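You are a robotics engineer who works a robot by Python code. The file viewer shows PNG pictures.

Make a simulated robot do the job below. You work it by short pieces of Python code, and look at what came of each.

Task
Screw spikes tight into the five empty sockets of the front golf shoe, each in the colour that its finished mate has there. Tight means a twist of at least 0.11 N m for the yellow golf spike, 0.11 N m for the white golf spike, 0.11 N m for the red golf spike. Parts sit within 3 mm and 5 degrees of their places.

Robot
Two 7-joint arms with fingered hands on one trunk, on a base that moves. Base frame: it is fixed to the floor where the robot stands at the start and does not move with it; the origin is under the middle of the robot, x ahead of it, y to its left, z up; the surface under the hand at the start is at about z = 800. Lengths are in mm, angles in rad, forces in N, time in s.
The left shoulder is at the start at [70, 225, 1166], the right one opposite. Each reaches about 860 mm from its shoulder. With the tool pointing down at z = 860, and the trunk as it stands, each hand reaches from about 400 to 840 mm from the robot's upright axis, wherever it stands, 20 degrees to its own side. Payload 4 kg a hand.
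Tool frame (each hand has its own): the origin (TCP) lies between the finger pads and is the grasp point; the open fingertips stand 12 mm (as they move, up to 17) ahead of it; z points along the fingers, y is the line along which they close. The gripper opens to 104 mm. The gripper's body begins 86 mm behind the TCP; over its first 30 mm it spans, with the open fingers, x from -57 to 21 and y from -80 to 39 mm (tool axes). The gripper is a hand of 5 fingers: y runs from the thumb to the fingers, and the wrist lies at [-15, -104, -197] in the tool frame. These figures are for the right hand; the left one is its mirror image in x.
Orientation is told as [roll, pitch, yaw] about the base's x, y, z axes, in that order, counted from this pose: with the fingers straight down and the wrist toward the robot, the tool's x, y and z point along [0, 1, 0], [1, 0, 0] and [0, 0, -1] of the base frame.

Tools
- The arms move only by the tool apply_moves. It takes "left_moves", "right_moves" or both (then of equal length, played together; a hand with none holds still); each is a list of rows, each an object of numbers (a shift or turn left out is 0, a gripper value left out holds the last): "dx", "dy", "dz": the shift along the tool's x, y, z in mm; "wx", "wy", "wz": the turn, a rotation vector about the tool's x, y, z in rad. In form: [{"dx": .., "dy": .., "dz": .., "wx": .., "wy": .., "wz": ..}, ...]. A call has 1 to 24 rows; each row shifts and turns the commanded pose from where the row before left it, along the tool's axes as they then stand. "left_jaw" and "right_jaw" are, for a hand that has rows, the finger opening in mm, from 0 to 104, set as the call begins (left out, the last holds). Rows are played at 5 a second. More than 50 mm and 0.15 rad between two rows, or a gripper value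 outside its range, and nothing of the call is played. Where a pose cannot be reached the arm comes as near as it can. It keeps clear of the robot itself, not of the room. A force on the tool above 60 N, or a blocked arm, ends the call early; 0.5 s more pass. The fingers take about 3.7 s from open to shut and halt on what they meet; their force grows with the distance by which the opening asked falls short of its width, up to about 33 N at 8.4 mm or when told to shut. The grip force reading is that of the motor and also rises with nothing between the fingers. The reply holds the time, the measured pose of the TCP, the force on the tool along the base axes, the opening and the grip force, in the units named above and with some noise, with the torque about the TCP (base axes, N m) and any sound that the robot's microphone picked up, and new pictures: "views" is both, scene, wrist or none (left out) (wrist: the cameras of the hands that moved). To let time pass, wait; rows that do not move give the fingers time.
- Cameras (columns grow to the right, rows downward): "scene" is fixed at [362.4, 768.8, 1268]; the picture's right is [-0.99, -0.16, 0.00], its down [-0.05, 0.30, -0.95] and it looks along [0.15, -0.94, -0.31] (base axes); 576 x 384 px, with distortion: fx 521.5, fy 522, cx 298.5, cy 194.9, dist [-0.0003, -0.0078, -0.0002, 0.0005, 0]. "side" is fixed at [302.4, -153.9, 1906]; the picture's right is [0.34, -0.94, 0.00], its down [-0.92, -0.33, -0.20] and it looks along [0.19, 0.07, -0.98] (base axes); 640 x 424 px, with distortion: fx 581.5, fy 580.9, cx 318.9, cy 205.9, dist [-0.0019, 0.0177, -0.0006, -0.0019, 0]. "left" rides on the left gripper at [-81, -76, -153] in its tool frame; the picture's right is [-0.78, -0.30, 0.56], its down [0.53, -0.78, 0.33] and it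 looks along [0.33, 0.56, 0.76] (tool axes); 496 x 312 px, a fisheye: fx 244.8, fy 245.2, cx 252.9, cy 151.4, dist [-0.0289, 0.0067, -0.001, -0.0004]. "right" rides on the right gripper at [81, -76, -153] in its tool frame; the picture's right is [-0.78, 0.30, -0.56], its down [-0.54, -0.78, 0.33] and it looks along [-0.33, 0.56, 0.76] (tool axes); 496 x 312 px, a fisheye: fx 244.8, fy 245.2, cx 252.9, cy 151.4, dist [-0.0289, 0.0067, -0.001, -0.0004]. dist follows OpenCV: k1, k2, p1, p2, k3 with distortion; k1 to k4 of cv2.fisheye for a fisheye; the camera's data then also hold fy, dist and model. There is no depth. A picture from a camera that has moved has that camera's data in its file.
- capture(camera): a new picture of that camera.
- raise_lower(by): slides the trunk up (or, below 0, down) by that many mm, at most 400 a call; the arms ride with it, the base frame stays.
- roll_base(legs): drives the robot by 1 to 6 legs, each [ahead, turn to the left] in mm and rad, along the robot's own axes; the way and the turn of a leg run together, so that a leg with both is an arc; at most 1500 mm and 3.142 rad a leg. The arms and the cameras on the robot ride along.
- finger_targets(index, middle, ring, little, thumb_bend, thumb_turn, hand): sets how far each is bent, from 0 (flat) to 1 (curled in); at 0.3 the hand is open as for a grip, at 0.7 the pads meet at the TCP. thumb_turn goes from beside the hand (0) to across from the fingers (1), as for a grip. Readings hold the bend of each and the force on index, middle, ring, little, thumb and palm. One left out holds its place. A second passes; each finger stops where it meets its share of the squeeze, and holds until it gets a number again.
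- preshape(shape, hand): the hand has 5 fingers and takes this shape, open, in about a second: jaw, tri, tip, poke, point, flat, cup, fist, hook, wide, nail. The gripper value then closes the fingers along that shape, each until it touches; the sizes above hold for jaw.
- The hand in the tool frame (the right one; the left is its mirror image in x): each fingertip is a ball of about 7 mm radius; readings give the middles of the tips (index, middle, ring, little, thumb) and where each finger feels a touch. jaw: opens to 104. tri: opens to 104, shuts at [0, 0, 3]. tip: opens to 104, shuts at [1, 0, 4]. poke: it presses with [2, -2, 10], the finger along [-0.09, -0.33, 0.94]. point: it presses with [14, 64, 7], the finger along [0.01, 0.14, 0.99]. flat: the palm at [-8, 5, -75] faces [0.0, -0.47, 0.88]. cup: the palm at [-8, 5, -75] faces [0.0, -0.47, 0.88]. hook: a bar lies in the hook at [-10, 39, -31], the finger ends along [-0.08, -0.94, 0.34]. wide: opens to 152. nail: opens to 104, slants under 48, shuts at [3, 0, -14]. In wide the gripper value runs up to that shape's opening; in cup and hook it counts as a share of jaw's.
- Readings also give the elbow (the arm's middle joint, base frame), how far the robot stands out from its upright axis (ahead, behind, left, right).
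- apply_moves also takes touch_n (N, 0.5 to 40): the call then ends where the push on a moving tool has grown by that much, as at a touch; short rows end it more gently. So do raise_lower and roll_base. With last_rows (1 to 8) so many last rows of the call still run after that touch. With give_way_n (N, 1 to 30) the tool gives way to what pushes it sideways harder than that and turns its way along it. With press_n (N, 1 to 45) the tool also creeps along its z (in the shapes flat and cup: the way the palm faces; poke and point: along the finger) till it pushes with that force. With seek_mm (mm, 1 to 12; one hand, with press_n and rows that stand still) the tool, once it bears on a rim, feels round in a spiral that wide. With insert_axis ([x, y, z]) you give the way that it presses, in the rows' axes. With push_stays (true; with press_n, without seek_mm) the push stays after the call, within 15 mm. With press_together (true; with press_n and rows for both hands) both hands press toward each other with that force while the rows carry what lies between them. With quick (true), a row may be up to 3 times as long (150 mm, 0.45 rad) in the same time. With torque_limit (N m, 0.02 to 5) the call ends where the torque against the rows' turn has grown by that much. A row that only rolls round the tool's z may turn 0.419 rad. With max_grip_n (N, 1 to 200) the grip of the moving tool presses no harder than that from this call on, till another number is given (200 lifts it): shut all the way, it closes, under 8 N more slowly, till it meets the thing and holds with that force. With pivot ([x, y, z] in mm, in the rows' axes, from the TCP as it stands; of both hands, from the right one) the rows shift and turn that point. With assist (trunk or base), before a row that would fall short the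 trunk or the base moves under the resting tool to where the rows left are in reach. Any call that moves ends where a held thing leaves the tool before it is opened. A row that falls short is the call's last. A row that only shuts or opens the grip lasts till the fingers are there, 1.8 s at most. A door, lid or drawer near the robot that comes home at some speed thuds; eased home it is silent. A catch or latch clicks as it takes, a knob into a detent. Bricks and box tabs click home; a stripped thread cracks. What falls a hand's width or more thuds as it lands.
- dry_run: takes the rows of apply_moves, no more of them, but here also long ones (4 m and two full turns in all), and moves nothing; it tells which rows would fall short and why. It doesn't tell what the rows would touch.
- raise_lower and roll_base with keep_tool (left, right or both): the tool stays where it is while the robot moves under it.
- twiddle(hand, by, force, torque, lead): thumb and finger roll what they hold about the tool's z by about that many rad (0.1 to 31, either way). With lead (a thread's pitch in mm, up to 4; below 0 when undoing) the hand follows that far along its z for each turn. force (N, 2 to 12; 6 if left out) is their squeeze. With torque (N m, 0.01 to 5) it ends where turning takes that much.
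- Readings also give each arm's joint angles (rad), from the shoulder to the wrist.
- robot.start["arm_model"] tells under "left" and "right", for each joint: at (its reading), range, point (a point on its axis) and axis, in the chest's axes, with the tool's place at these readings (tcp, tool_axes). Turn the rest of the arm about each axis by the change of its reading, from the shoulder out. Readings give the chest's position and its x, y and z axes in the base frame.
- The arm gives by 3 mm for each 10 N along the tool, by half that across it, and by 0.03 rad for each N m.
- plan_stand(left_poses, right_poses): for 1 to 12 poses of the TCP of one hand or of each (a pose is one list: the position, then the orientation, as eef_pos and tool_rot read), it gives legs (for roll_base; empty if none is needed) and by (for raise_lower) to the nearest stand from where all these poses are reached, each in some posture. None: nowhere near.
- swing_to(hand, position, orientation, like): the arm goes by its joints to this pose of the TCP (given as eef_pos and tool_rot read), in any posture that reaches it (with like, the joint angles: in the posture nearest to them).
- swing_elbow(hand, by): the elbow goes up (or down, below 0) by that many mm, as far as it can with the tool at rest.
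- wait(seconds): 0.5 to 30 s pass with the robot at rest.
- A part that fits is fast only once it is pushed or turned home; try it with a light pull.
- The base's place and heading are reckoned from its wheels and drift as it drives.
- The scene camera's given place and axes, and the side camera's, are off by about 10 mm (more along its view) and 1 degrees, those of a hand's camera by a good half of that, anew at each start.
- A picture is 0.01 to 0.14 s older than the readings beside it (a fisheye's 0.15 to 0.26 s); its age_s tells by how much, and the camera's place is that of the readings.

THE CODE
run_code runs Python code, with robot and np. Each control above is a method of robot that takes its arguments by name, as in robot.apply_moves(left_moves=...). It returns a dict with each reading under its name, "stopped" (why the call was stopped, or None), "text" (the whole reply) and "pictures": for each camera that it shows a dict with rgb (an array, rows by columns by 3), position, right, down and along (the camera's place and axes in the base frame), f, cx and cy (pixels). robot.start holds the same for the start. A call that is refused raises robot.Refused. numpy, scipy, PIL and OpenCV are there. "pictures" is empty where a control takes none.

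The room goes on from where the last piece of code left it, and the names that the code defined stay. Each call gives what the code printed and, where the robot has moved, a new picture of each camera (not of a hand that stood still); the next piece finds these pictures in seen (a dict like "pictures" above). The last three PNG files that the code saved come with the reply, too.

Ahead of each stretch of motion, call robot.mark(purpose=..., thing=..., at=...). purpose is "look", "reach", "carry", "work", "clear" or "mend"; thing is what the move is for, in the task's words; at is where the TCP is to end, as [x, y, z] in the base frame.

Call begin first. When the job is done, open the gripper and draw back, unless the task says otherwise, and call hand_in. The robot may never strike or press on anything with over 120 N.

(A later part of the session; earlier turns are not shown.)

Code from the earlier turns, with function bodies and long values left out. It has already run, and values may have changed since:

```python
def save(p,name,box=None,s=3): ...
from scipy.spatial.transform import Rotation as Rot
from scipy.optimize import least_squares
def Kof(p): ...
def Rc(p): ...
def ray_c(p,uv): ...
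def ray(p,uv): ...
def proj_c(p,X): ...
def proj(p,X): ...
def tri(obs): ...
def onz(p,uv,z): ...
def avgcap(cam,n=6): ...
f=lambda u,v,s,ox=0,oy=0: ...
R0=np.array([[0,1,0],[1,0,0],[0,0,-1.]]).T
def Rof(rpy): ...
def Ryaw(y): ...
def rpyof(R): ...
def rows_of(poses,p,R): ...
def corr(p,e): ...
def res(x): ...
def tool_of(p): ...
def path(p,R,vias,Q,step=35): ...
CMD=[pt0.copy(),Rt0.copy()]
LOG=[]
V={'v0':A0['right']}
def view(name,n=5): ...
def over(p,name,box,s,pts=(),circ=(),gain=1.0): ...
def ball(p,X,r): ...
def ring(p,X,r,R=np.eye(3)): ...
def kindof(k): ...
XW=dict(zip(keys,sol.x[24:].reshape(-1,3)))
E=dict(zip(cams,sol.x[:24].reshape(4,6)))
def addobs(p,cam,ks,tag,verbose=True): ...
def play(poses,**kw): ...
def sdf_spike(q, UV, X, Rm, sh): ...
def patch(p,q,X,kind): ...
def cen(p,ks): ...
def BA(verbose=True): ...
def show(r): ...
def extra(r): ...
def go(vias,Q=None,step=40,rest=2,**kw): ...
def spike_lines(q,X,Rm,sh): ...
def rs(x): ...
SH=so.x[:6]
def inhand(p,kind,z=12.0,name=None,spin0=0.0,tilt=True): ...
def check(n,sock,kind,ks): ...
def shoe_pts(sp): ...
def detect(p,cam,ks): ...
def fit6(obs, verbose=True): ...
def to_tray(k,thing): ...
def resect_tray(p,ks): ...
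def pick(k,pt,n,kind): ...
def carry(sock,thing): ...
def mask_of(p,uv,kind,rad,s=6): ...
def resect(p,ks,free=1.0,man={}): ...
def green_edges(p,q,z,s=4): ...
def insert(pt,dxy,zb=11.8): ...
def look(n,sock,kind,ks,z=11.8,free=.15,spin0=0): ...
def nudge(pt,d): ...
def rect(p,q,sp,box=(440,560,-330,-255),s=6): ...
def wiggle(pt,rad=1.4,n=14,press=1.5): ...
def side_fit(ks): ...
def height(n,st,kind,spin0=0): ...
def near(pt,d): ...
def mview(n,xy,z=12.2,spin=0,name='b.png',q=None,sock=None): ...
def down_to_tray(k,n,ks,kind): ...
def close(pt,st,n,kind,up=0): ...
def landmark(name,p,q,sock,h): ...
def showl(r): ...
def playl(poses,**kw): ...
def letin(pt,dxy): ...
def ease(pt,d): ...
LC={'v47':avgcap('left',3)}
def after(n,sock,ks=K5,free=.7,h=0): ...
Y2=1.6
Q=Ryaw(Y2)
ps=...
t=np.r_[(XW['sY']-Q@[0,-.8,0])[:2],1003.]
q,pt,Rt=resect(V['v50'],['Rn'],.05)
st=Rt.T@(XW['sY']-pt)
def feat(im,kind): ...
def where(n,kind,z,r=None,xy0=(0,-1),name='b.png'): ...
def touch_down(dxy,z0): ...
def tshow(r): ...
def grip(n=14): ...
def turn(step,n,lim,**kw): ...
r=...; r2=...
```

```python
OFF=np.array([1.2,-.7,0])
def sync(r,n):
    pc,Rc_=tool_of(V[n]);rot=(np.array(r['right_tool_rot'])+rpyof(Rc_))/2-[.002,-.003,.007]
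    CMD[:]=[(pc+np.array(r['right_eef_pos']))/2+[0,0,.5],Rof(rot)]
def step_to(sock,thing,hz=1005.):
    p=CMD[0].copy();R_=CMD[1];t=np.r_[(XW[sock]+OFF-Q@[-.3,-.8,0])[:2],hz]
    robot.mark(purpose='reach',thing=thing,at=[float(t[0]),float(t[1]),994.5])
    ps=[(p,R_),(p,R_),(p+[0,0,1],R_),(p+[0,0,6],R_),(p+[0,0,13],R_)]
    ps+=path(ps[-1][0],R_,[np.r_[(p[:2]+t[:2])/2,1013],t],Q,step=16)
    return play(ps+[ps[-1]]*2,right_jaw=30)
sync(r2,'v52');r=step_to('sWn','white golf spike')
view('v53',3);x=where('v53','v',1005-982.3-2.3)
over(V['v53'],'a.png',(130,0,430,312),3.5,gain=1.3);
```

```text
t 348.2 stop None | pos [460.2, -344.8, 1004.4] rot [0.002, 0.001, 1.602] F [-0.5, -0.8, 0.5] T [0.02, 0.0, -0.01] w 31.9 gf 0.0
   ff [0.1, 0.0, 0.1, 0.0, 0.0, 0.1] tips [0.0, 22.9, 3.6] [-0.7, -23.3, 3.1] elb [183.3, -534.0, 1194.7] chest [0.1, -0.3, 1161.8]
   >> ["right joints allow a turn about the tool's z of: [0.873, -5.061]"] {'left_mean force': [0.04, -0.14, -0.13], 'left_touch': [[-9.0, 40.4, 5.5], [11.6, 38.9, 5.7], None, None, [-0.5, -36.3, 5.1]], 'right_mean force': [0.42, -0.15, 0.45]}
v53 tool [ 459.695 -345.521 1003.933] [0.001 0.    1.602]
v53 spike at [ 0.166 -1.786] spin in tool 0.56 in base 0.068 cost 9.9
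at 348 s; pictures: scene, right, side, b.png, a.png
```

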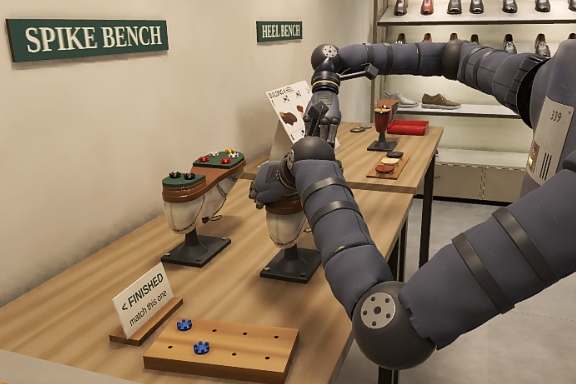

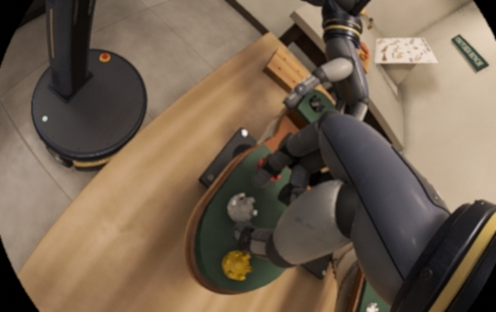

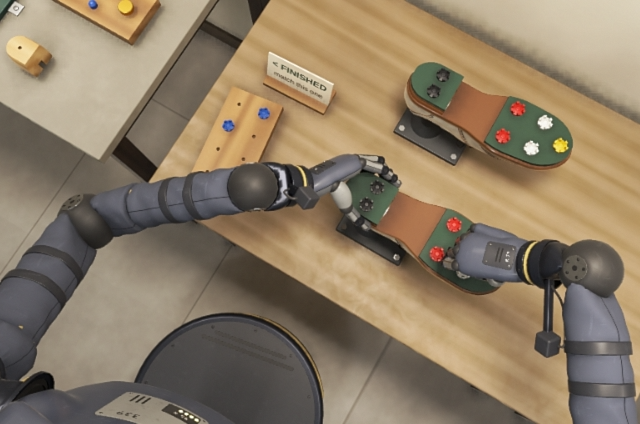

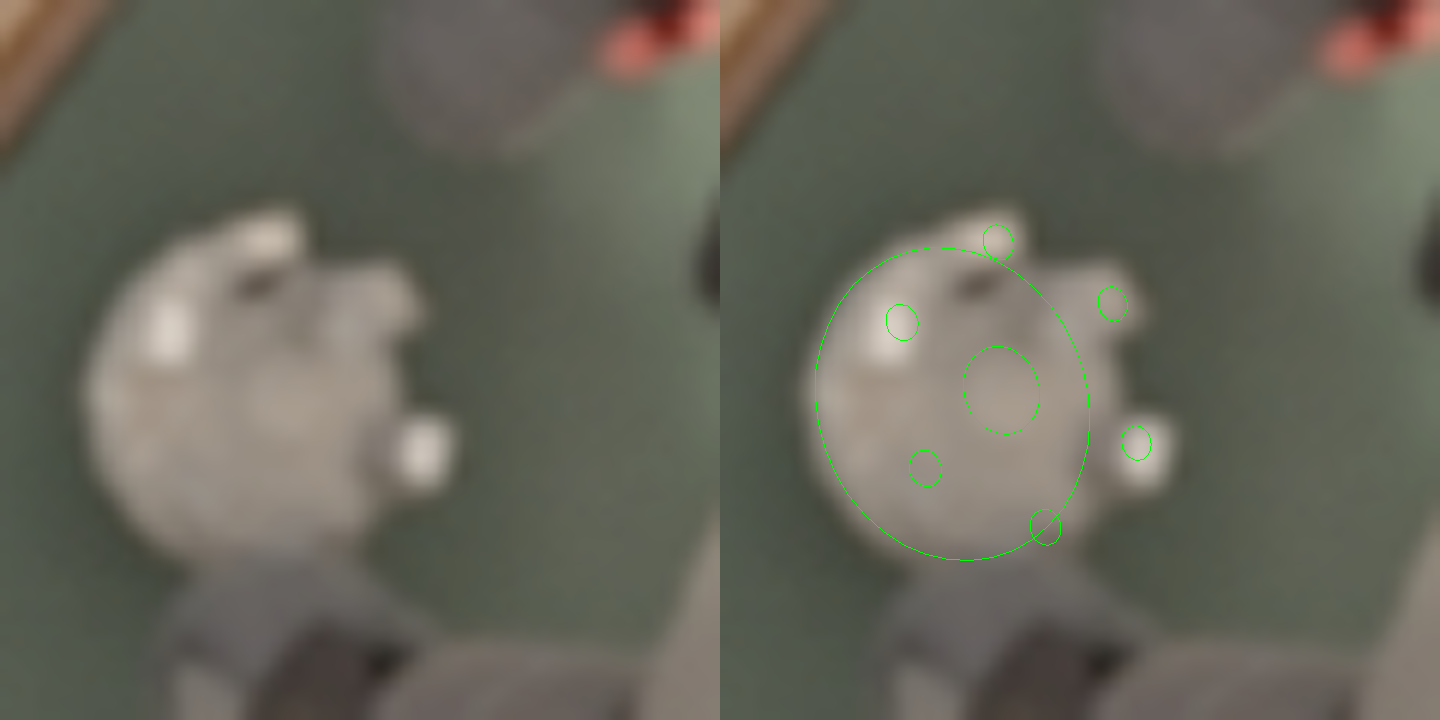

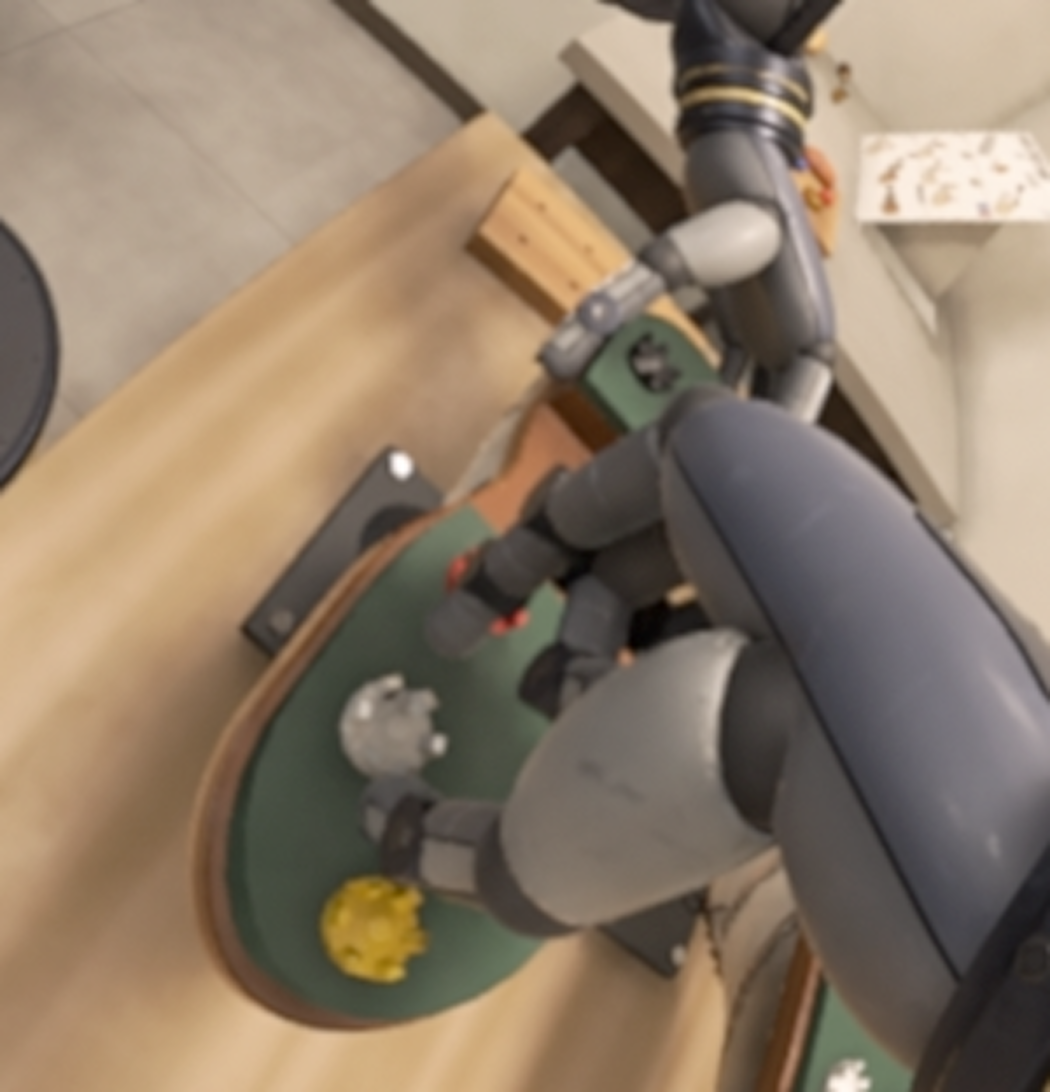

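```python
r=touch_down((.6,-1.0),22.0)
view('v54',3);x=where('v54','v',12.3-2.3,name='a.png')
if abs(x[0]+.2)<1.2 and abs(x[1]+1)<1.3:
    robot.mark(purpose='work',thing='white golf spike',at=r['right_eef_pos'])
    r=robot.twiddle(hand='right',by=8.3,force=6);LOG.append(r);tshow(r)
    view('v55',3);x=where('v55','v',12.3)
LC['v55']=avgcap('left',3);over(LC['v55'],'c.png',(340,110,470,220),8,gain=1.5);
```

```text
t 350.9 stop stopped in row 11 (right hand): the force on the tool changed by as much as was asked; the commanded pose now lies on the row's line, as far along as the tool got | pos [460.8, -345.6, 993.4] rot [0.002, 0.001, 1.599] F [-1.0, 0.2, 0.8] T [0.03, -0.01, 0.0] w 31.1 gf 0.0
   ff [1.2, 0.0, 0.1, 0.0, 0.1, 0.0] tips [0.2, 21.4, 4.4] [-0.7, -23.3, 3.1] elb [179.3, -532.9, 1193.9] chest [-0.0, -0.2, 1161.8]
   >> ["right joints allow a turn about the tool's z of: [0.873, -5.061]", "stopped in row 11 (right hand): the force on the tool changed by as much as was asked; the commanded pose now lies on the row's line, as far along as the tool got"] {'left_touch': [[-9.2, 39.7, 4.9], [11.4, 39.2, 5.2], None, None, [-0.2, -36.3, 5.7]], 'right_touch': [[2.5, 24.7, 12.2], None, None, None, None]}
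v54 tool [ 460.29  -346.601  992.843] [ 0.001 -0.002  1.599]
v54 spike at [-0.368 -0.121] spin in tool 0.56 in base 0.065 cost 18.2
t 375.7 | it turns too hard, or the strokes slip, at about 0.17 N m | pos [460.9, -345.2, 993.5] yaw 1.6 F [0.47, 1.15, 1.08] T [0.02, 0.0, 0.0] w 28.4 gf 0.1
    ff 0.4 0.1 tips [3.6, 18.1, 4.1] [-2.0, -21.7, 3.5] touch [6.3, 20.9, 12.7] None | L F [-0.2, -0.47, 0.09] T [-0.02, -0.15, 0.13] ['fingers rolled: 7.976', 'strokes: 11', 'stopped: it turns too hard, or the strokes slip, at about 0.17 N m']
v55 tool [ 460.475 -346.231  992.969] [ 0.001 -0.001  1.6  ]
v55 spike at [-4.827 -0.844] spin in tool 0.66 in base 0.166 cost 17.8
at 376 s; pictures: scene, right, side, a.png, b.png, c.png
```

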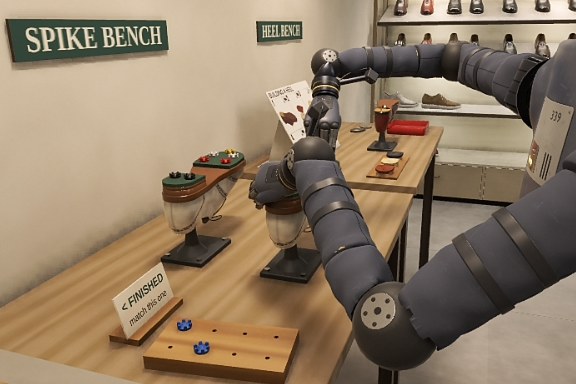

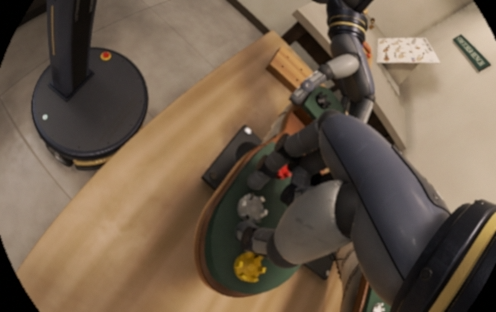

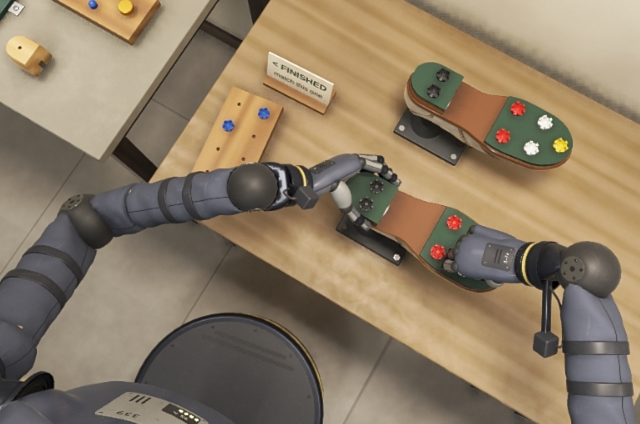

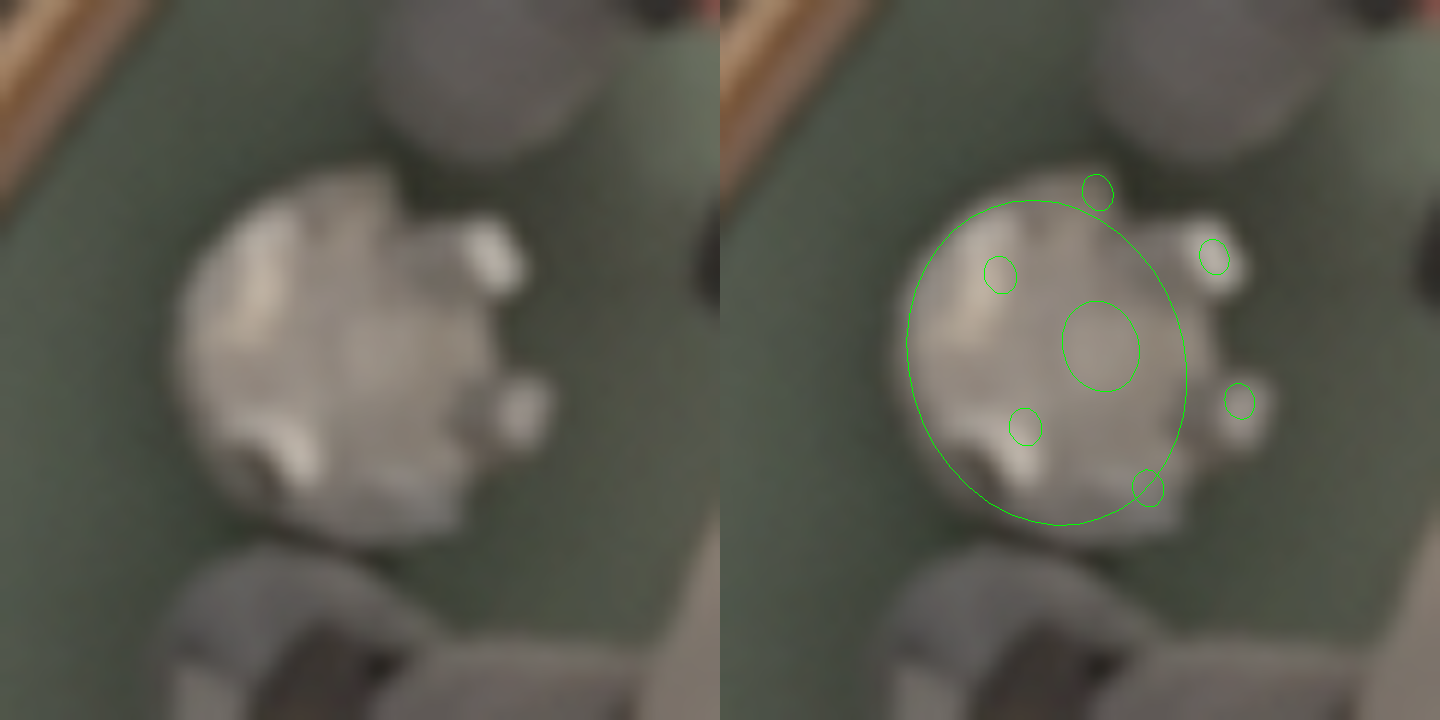

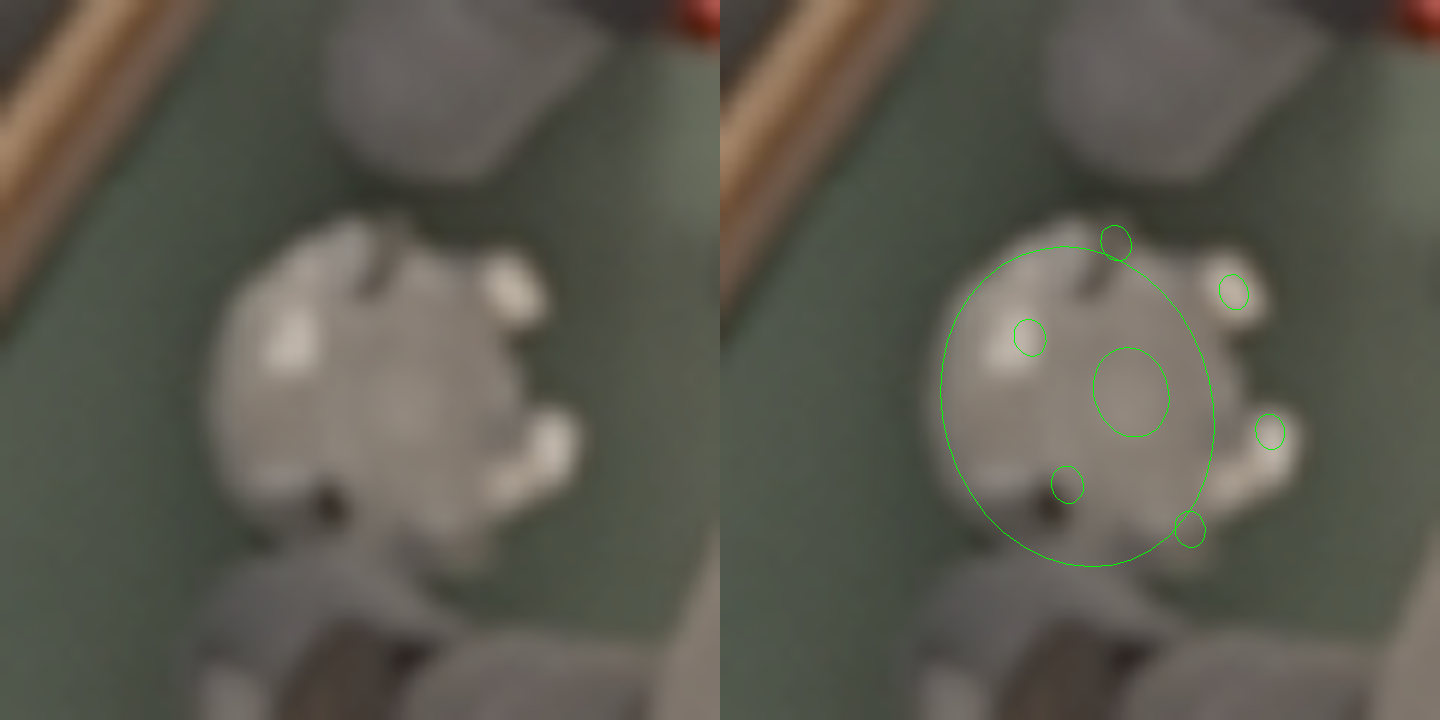

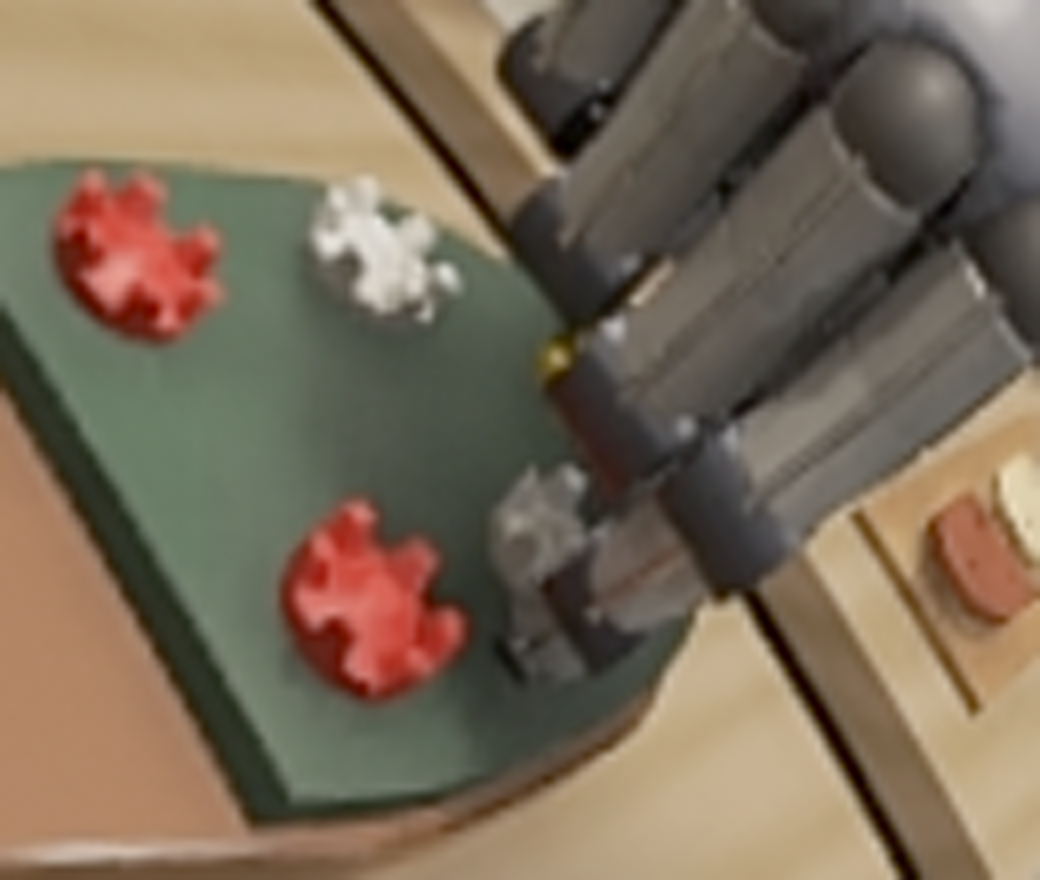

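```python
def centre(x,up=0.,jaw=29):
    d=np.array([x[0]+.3,x[1]+.8,-up]);n=max(2,int(np.linalg.norm(d)/1.5)+1)
    r=robot.apply_moves(right_moves=[dict(dx=d[0]/n,dy=d[1]/n,dz=d[2]/n)]*n+[{}]*2,right_jaw=jaw);LOG.append(r);tshow(r);return r
r=centre(x,up=.6)
view('v56',3);x=where('v56','v',12.5)
```

```text
t 377.0 | None | pos [464.9, -346.4, 993.5] yaw 1.598 F [0.2, -0.09, 0.72] T [0.01, -0.03, -0.01] w 30.8 gf 0.1
    ff 0.7 0.0 tips [1.0, 22.0, 4.0] [0.2, -23.8, 3.6] touch [3.5, 24.4, 13.3] None | L F [1.41, 0.89, 0.29] T [0.0, -0.16, 0.16] []
v56 tool [ 463.803 -346.917  992.936] [0.002 0.    1.599]
v56 spike at [-0.811 -0.814] spin in tool 0.677 in base 0.182 cost 20.7
at 377 s; pictures: scene, right, side, b.png
```

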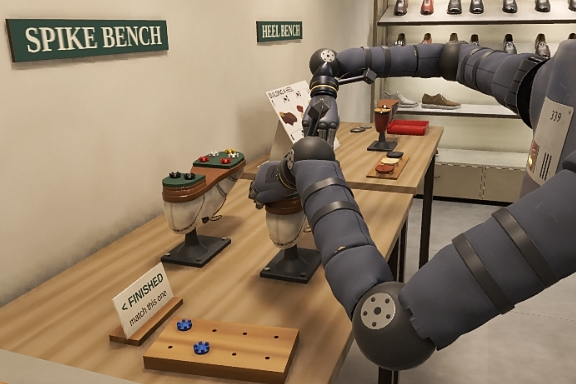

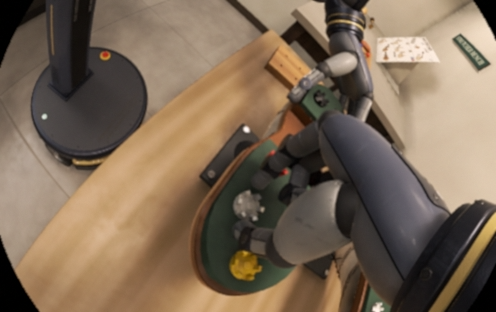

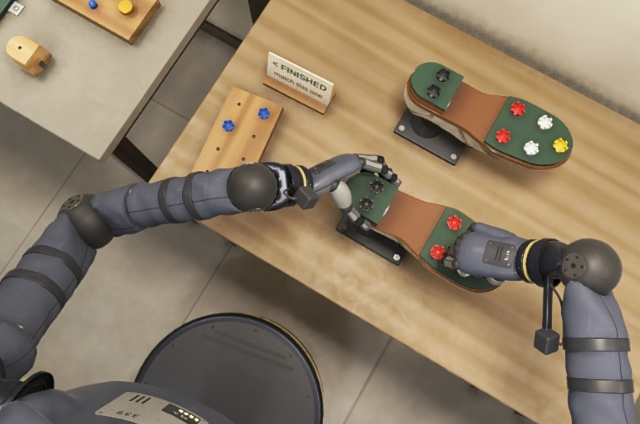

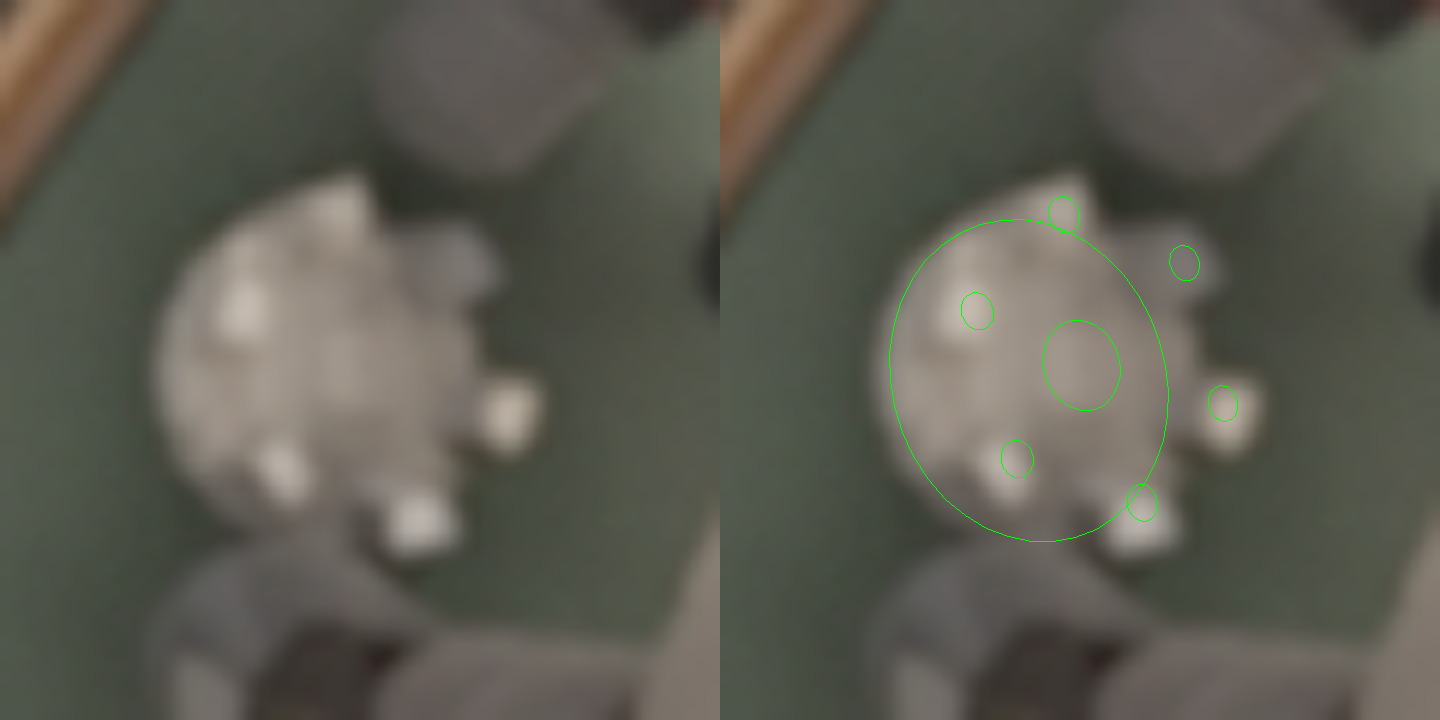

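```python
def tighten(n,kind,rows=20):
    r=grip(14);r2=r
    if r['right_gripper_width']>13:
        r=turn(.03,rows,.15)
        r2=robot.wait(seconds=.5);LOG.append(r2);tshow(r2)
    view(n,3);x=where(n,kind,12.3);return r2,x
r2,x=tighten('v57','v')
```

```text
t 379.5 | None | pos [464.7, -346.5, 993.4] yaw 1.598 F [0.16, 0.34, 0.47] T [-0.01, -0.01, 0.0] w 17.2 gf 13.7
    ff 14.1 13.0 tips [2.0, 13.6, 3.3] [1.2, -18.1, 3.6] touch [1.5, 9.6, 4.7] [1.2, -13.1, 2.9] | L F [0.7, 0.53, 0.09] T [-0.01, -0.11, 0.08] []
t 382.9 | stopped in row 12 (right hand): the torque grew by the amount asked; the commanded pose is now the measured one | pos [465.2, -346.7, 993.8] yaw 1.279 F [0.0, 0.8, -0.8] T [0.02, -0.02, 0.16] w 15.2 gf 14.4
    ff 14.8 14.8 tips [3.0, 12.7, 3.9] [-1.4, -18.3, 2.4] touch [1.8, 8.6, 3.7] [0.5, -12.9, 3.7] | L F [0.6, 0.9, -0.4] T [-0.03, -0.07, 0.04] []
t 383.4 | None | pos [465.3, -346.6, 993.7] yaw 1.279 F [-0.69, 0.62, -0.25] T [-0.03, 0.04, 0.2] w 15.3 gf 14.4
    ff 15.1 14.7 tips [2.0, 13.5, 4.4] [0.6, -18.5, 3.1] touch [0.3, 9.4, 4.0] [-0.5, -13.3, 3.4] | L F [0.58, 0.7, 0.37] T [-0.03, -0.09, 0.04] []
v57 tool [ 464.724 -347.167  993.715] [-0.003 -0.003  1.279]
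v57 spike at [-0.346 -1.636] spin in tool 0.942 in base 0.127 cost 14.3
at 383 s; pictures: scene, right, side, b.png
```

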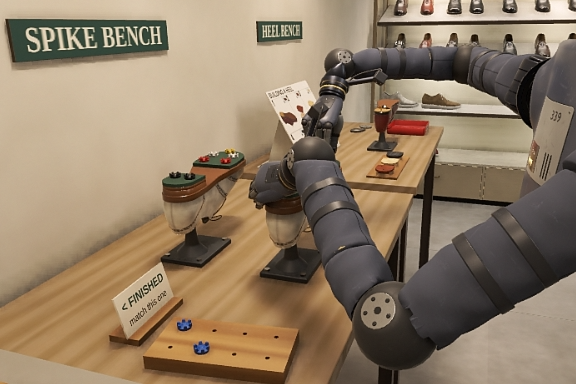

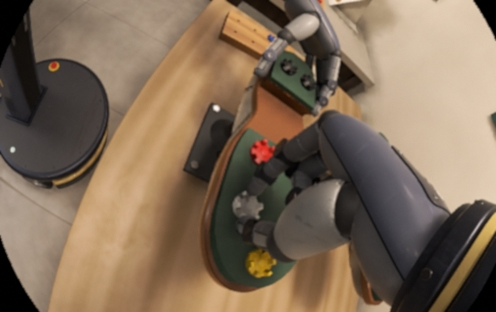

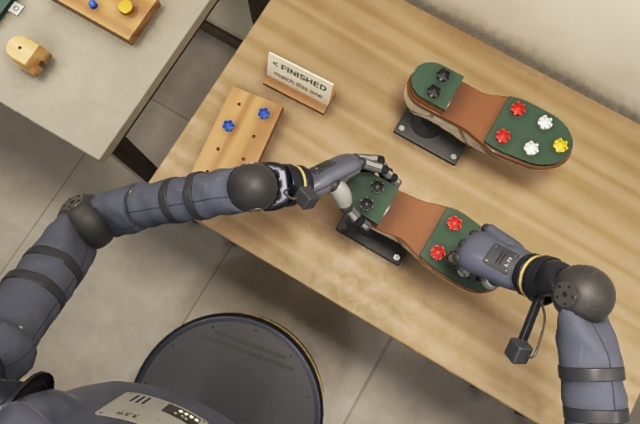

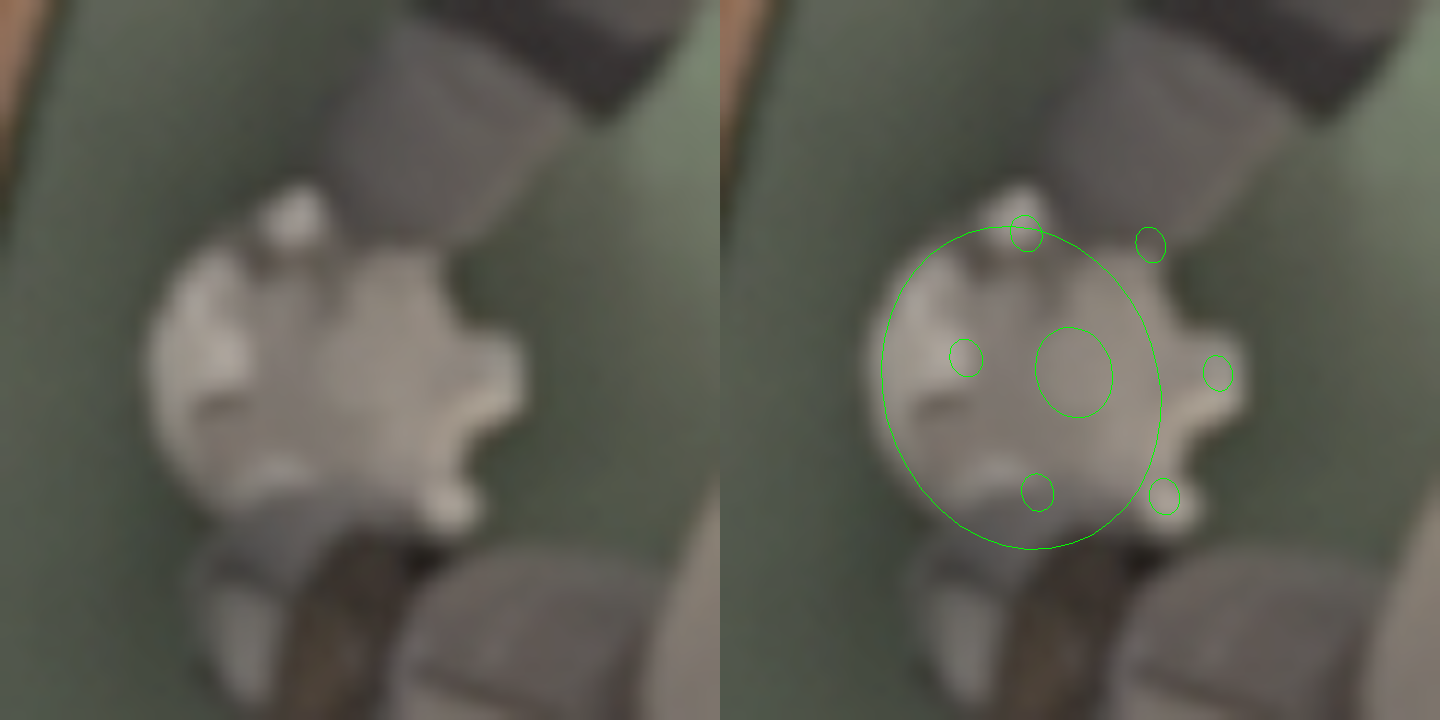

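```python
side_fit(['Kf','Kn','Rf','Rn'])
pc,Rc_=tool_of(V['v57']);print('offset',(pc+np.array(r2['right_eef_pos']))/2+Rc_@[x[0],x[1],12]-XW['sWn'])
OFF=np.array([.8,-1.3,0])
sync(r2,'v57');r=step_to('sRn','red golf spike')
view('v58',3);x=where('v58','r',22.2-2.3)
r=touch_down((x[0]+.3,x[1]+1.0),22.0)
view('v59',3);x=where('v59','r',12.3-2.3,name='a.png')
```

```text
side fit [ 0.87   0.874 -0.01 ] [-0.   3.6  2.1  0.4  1.3 -0.2 -1.8 -0.9]
offset [ 2.744 -0.716 -0.586]
t 386.8 stop None | pos [471.7, -300.1, 1007.1] rot [-0.002, -0.004, 1.602] F [1.0, -0.5, 0.0] T [0.05, -0.02, 0.0] w 28.3 gf 0.0
   ff [0.0, 0.0, 0.0, 0.0, 0.1, 0.0] tips [-0.7, 22.7, 4.5] [-0.3, -23.2, 2.8] elb [202.6, -525.8, 1197.8] chest [0.1, -0.2, 1161.8]
   >> ["right joints allow a turn about the tool's z of: [0.873, -5.236]"] {'left_mean force': [0.43, 0.23, 0.08], 'left_touch': [[-8.9, 40.2, 5.2], [12.3, 39.5, 5.3], None, None, [-0.6, -36.0, 5.3]], 'right_mean force': [-0.16, 0.62, 0.07]}
v58 tool [ 473.22  -301.249 1005.707] [-0.004 -0.004  1.601]
v58 spike at [-0.636 -0.765] spin in tool 1.035 in base 0.541 cost 5.4
t 389.7 stop stopped in row 12 (right hand): the force on the tool changed by as much as was asked; the commanded pose now lies on the row's line, as far along as the tool got | pos [472.6, -298.7, 994.9] rot [-0.003, -0.002, 1.602] F [0.7, 0.4, 1.1] T [0.01, 0.03, 0.01] w 28.6 gf 0.0
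   ff [0.1, 0.1, 0.0, 0.0, 0.6, 0.0] tips [-0.7, 22.7, 4.5] [-0.3, -23.2, 2.8] elb [203.8, -526.6, 1193.0] chest [0.1, -0.2, 1161.8]
   >> ["right joints allow a turn about the tool's z of: [0.873, -5.236]", "stopped in row 12 (right hand): the force on the tool changed by as much as was asked; the commanded pose now lies on the row's line, as far along as the tool got"] {'left_touch': [[-8.9, 39.7, 4.5], [12.4, 39.4, 4.9], None, None, [-1.2, -36.9, 4.9]], 'right_touch': [None, None, None, None, [3.7, -26.2, 11.4]]}
v59 tool [ 471.962 -298.205  992.94 ] [-0.003 -0.003  1.602]
v59 spike at [-2.084 -0.727] spin in tool 0.043 in base 0.598 cost 9.2
at 390 s; pictures: scene, right, side, b.png, a.png
```

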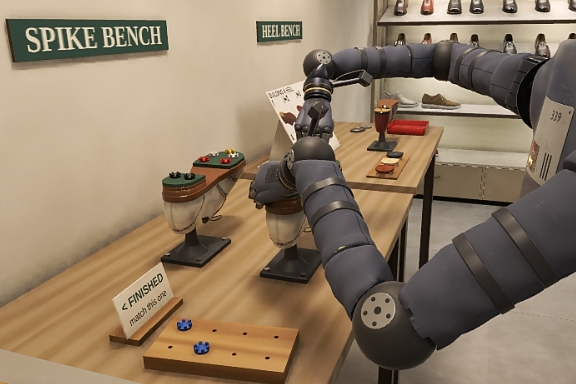

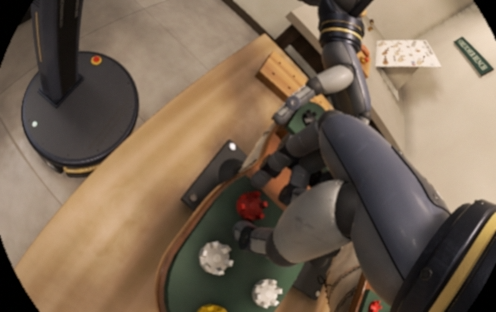

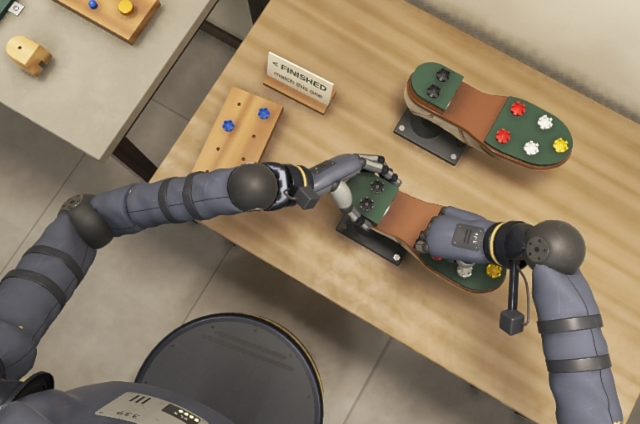

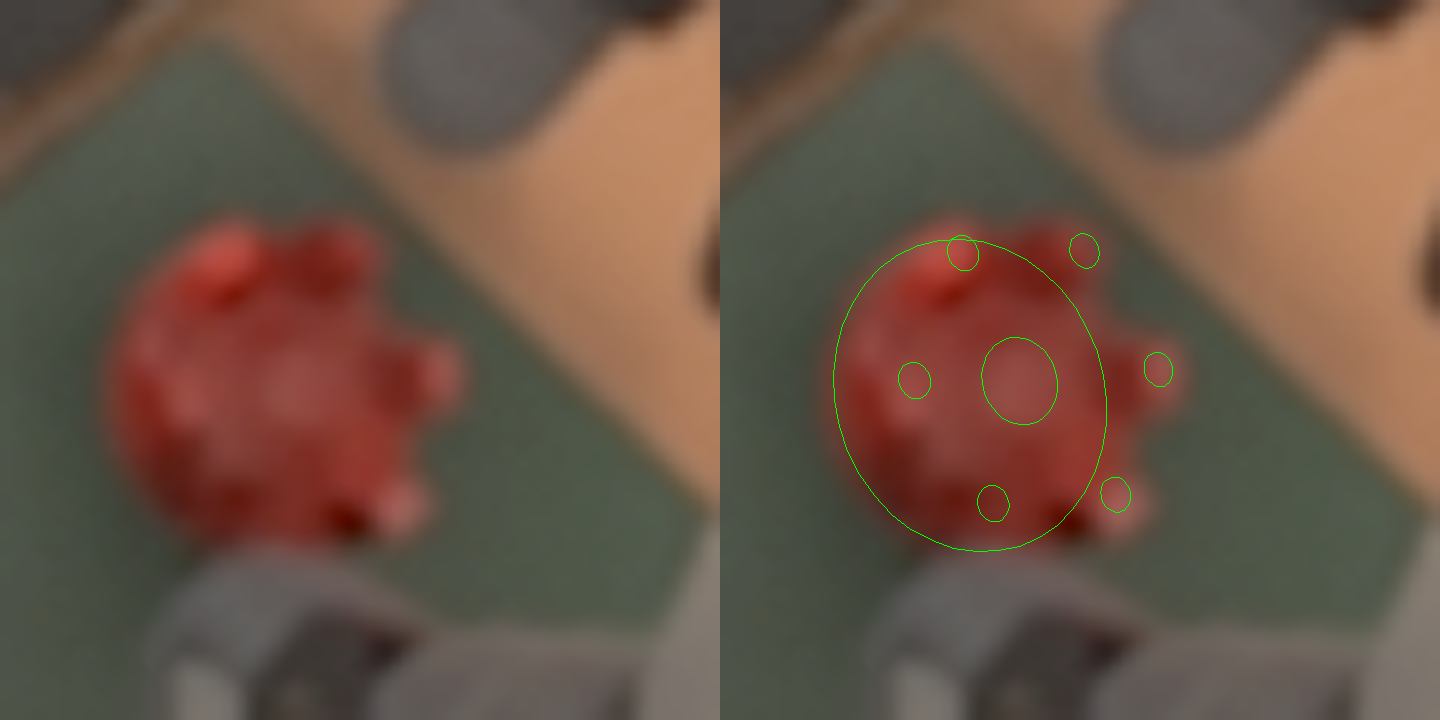

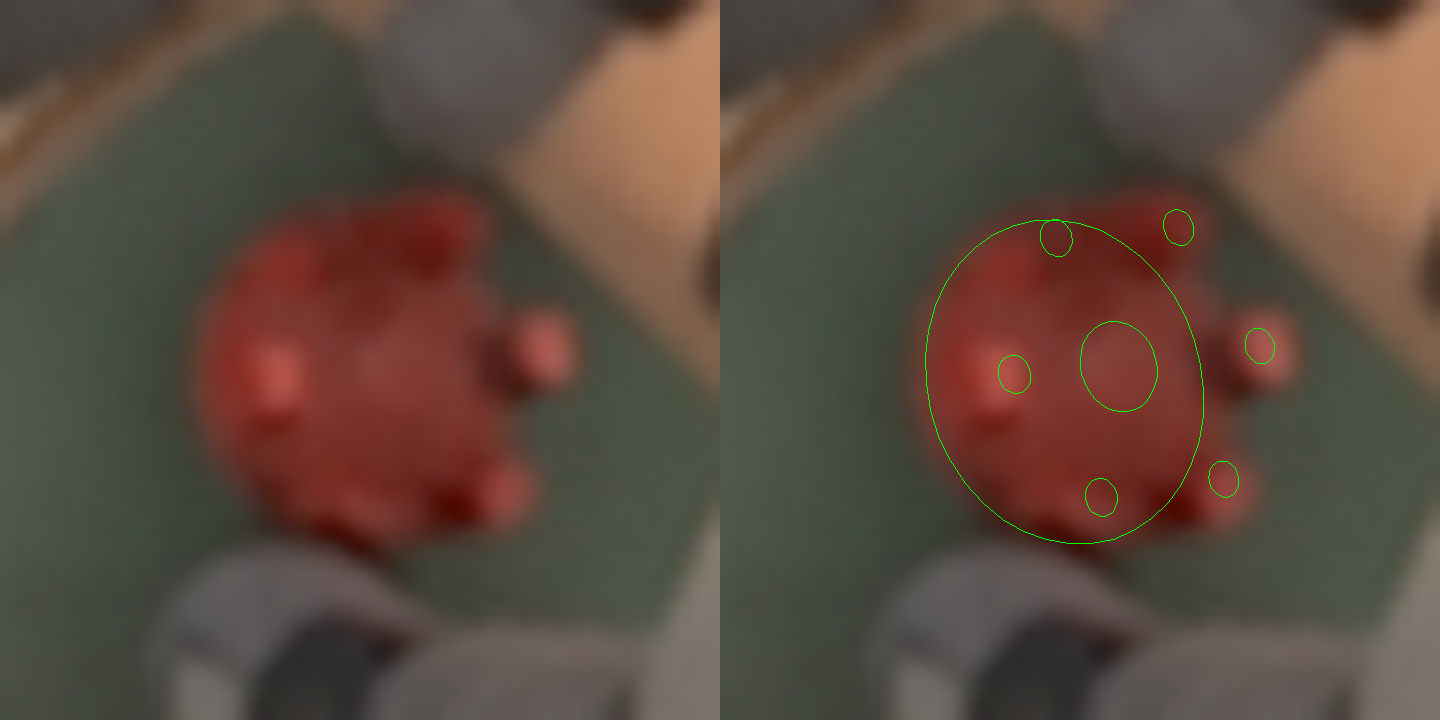

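```python
r=centre((-2.0,-.9),up=1.2)
view('v60',3);x=where('v60','r',12.6-2.3,name='a.png')
if abs(x[0]+.2)<1.2 and abs(x[1]+1)<1.3:
    robot.mark(purpose='work',thing='red golf spike',at=r['right_eef_pos'])
    r=robot.twiddle(hand='right',by=8.3,force=5);LOG.append(r);tshow(r)
    view('v61',3);x=where('v61','r',12.6)
```

```text
t 390.6 | None | pos [474.7, -298.1, 995.3] yaw 1.602 F [-0.03, -0.28, -0.1] T [0.03, 0.02, -0.02] w 28.0 gf 0.0
    ff 0.0 0.0 tips [-0.7, 22.7, 4.5] [0.6, -22.8, 3.6] touch None None | L F [0.24, 0.44, 0.32] T [0.0, -0.09, 0.02] []
v60 tool [ 474.103 -298.853  994.7  ] [-0.005 -0.005  1.599]
v60 spike at [-0.041 -0.803] spin in tool 0.016 in base 0.568 cost 7.5
t 415.1 | it turns too hard, or the strokes slip, at about 0.13 N m | pos [474.8, -298.5, 995.3] yaw 1.602 F [-0.11, 0.38, 0.13] T [-0.03, 0.03, 0.01] w 26.2 gf 0.0
    ff 0.0 0.1 tips [0.1, 20.4, 4.2] [1.0, -22.1, 3.2] touch None None | L F [-0.06, 0.11, -0.09] T [-0.01, -0.06, -0.04] ['fingers rolled: 7.749', 'strokes: 11', 'stopped: it turns too hard, or the strokes slip, at about 0.13 N m']
v61 tool [ 474.233 -299.265  994.809] [-0.005 -0.005  1.599]
v61 spike at [0.458 0.093] spin in tool 0.814 in base 0.318 cost 8.9
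at 415 s; pictures: scene, side, a.png, b.png
```

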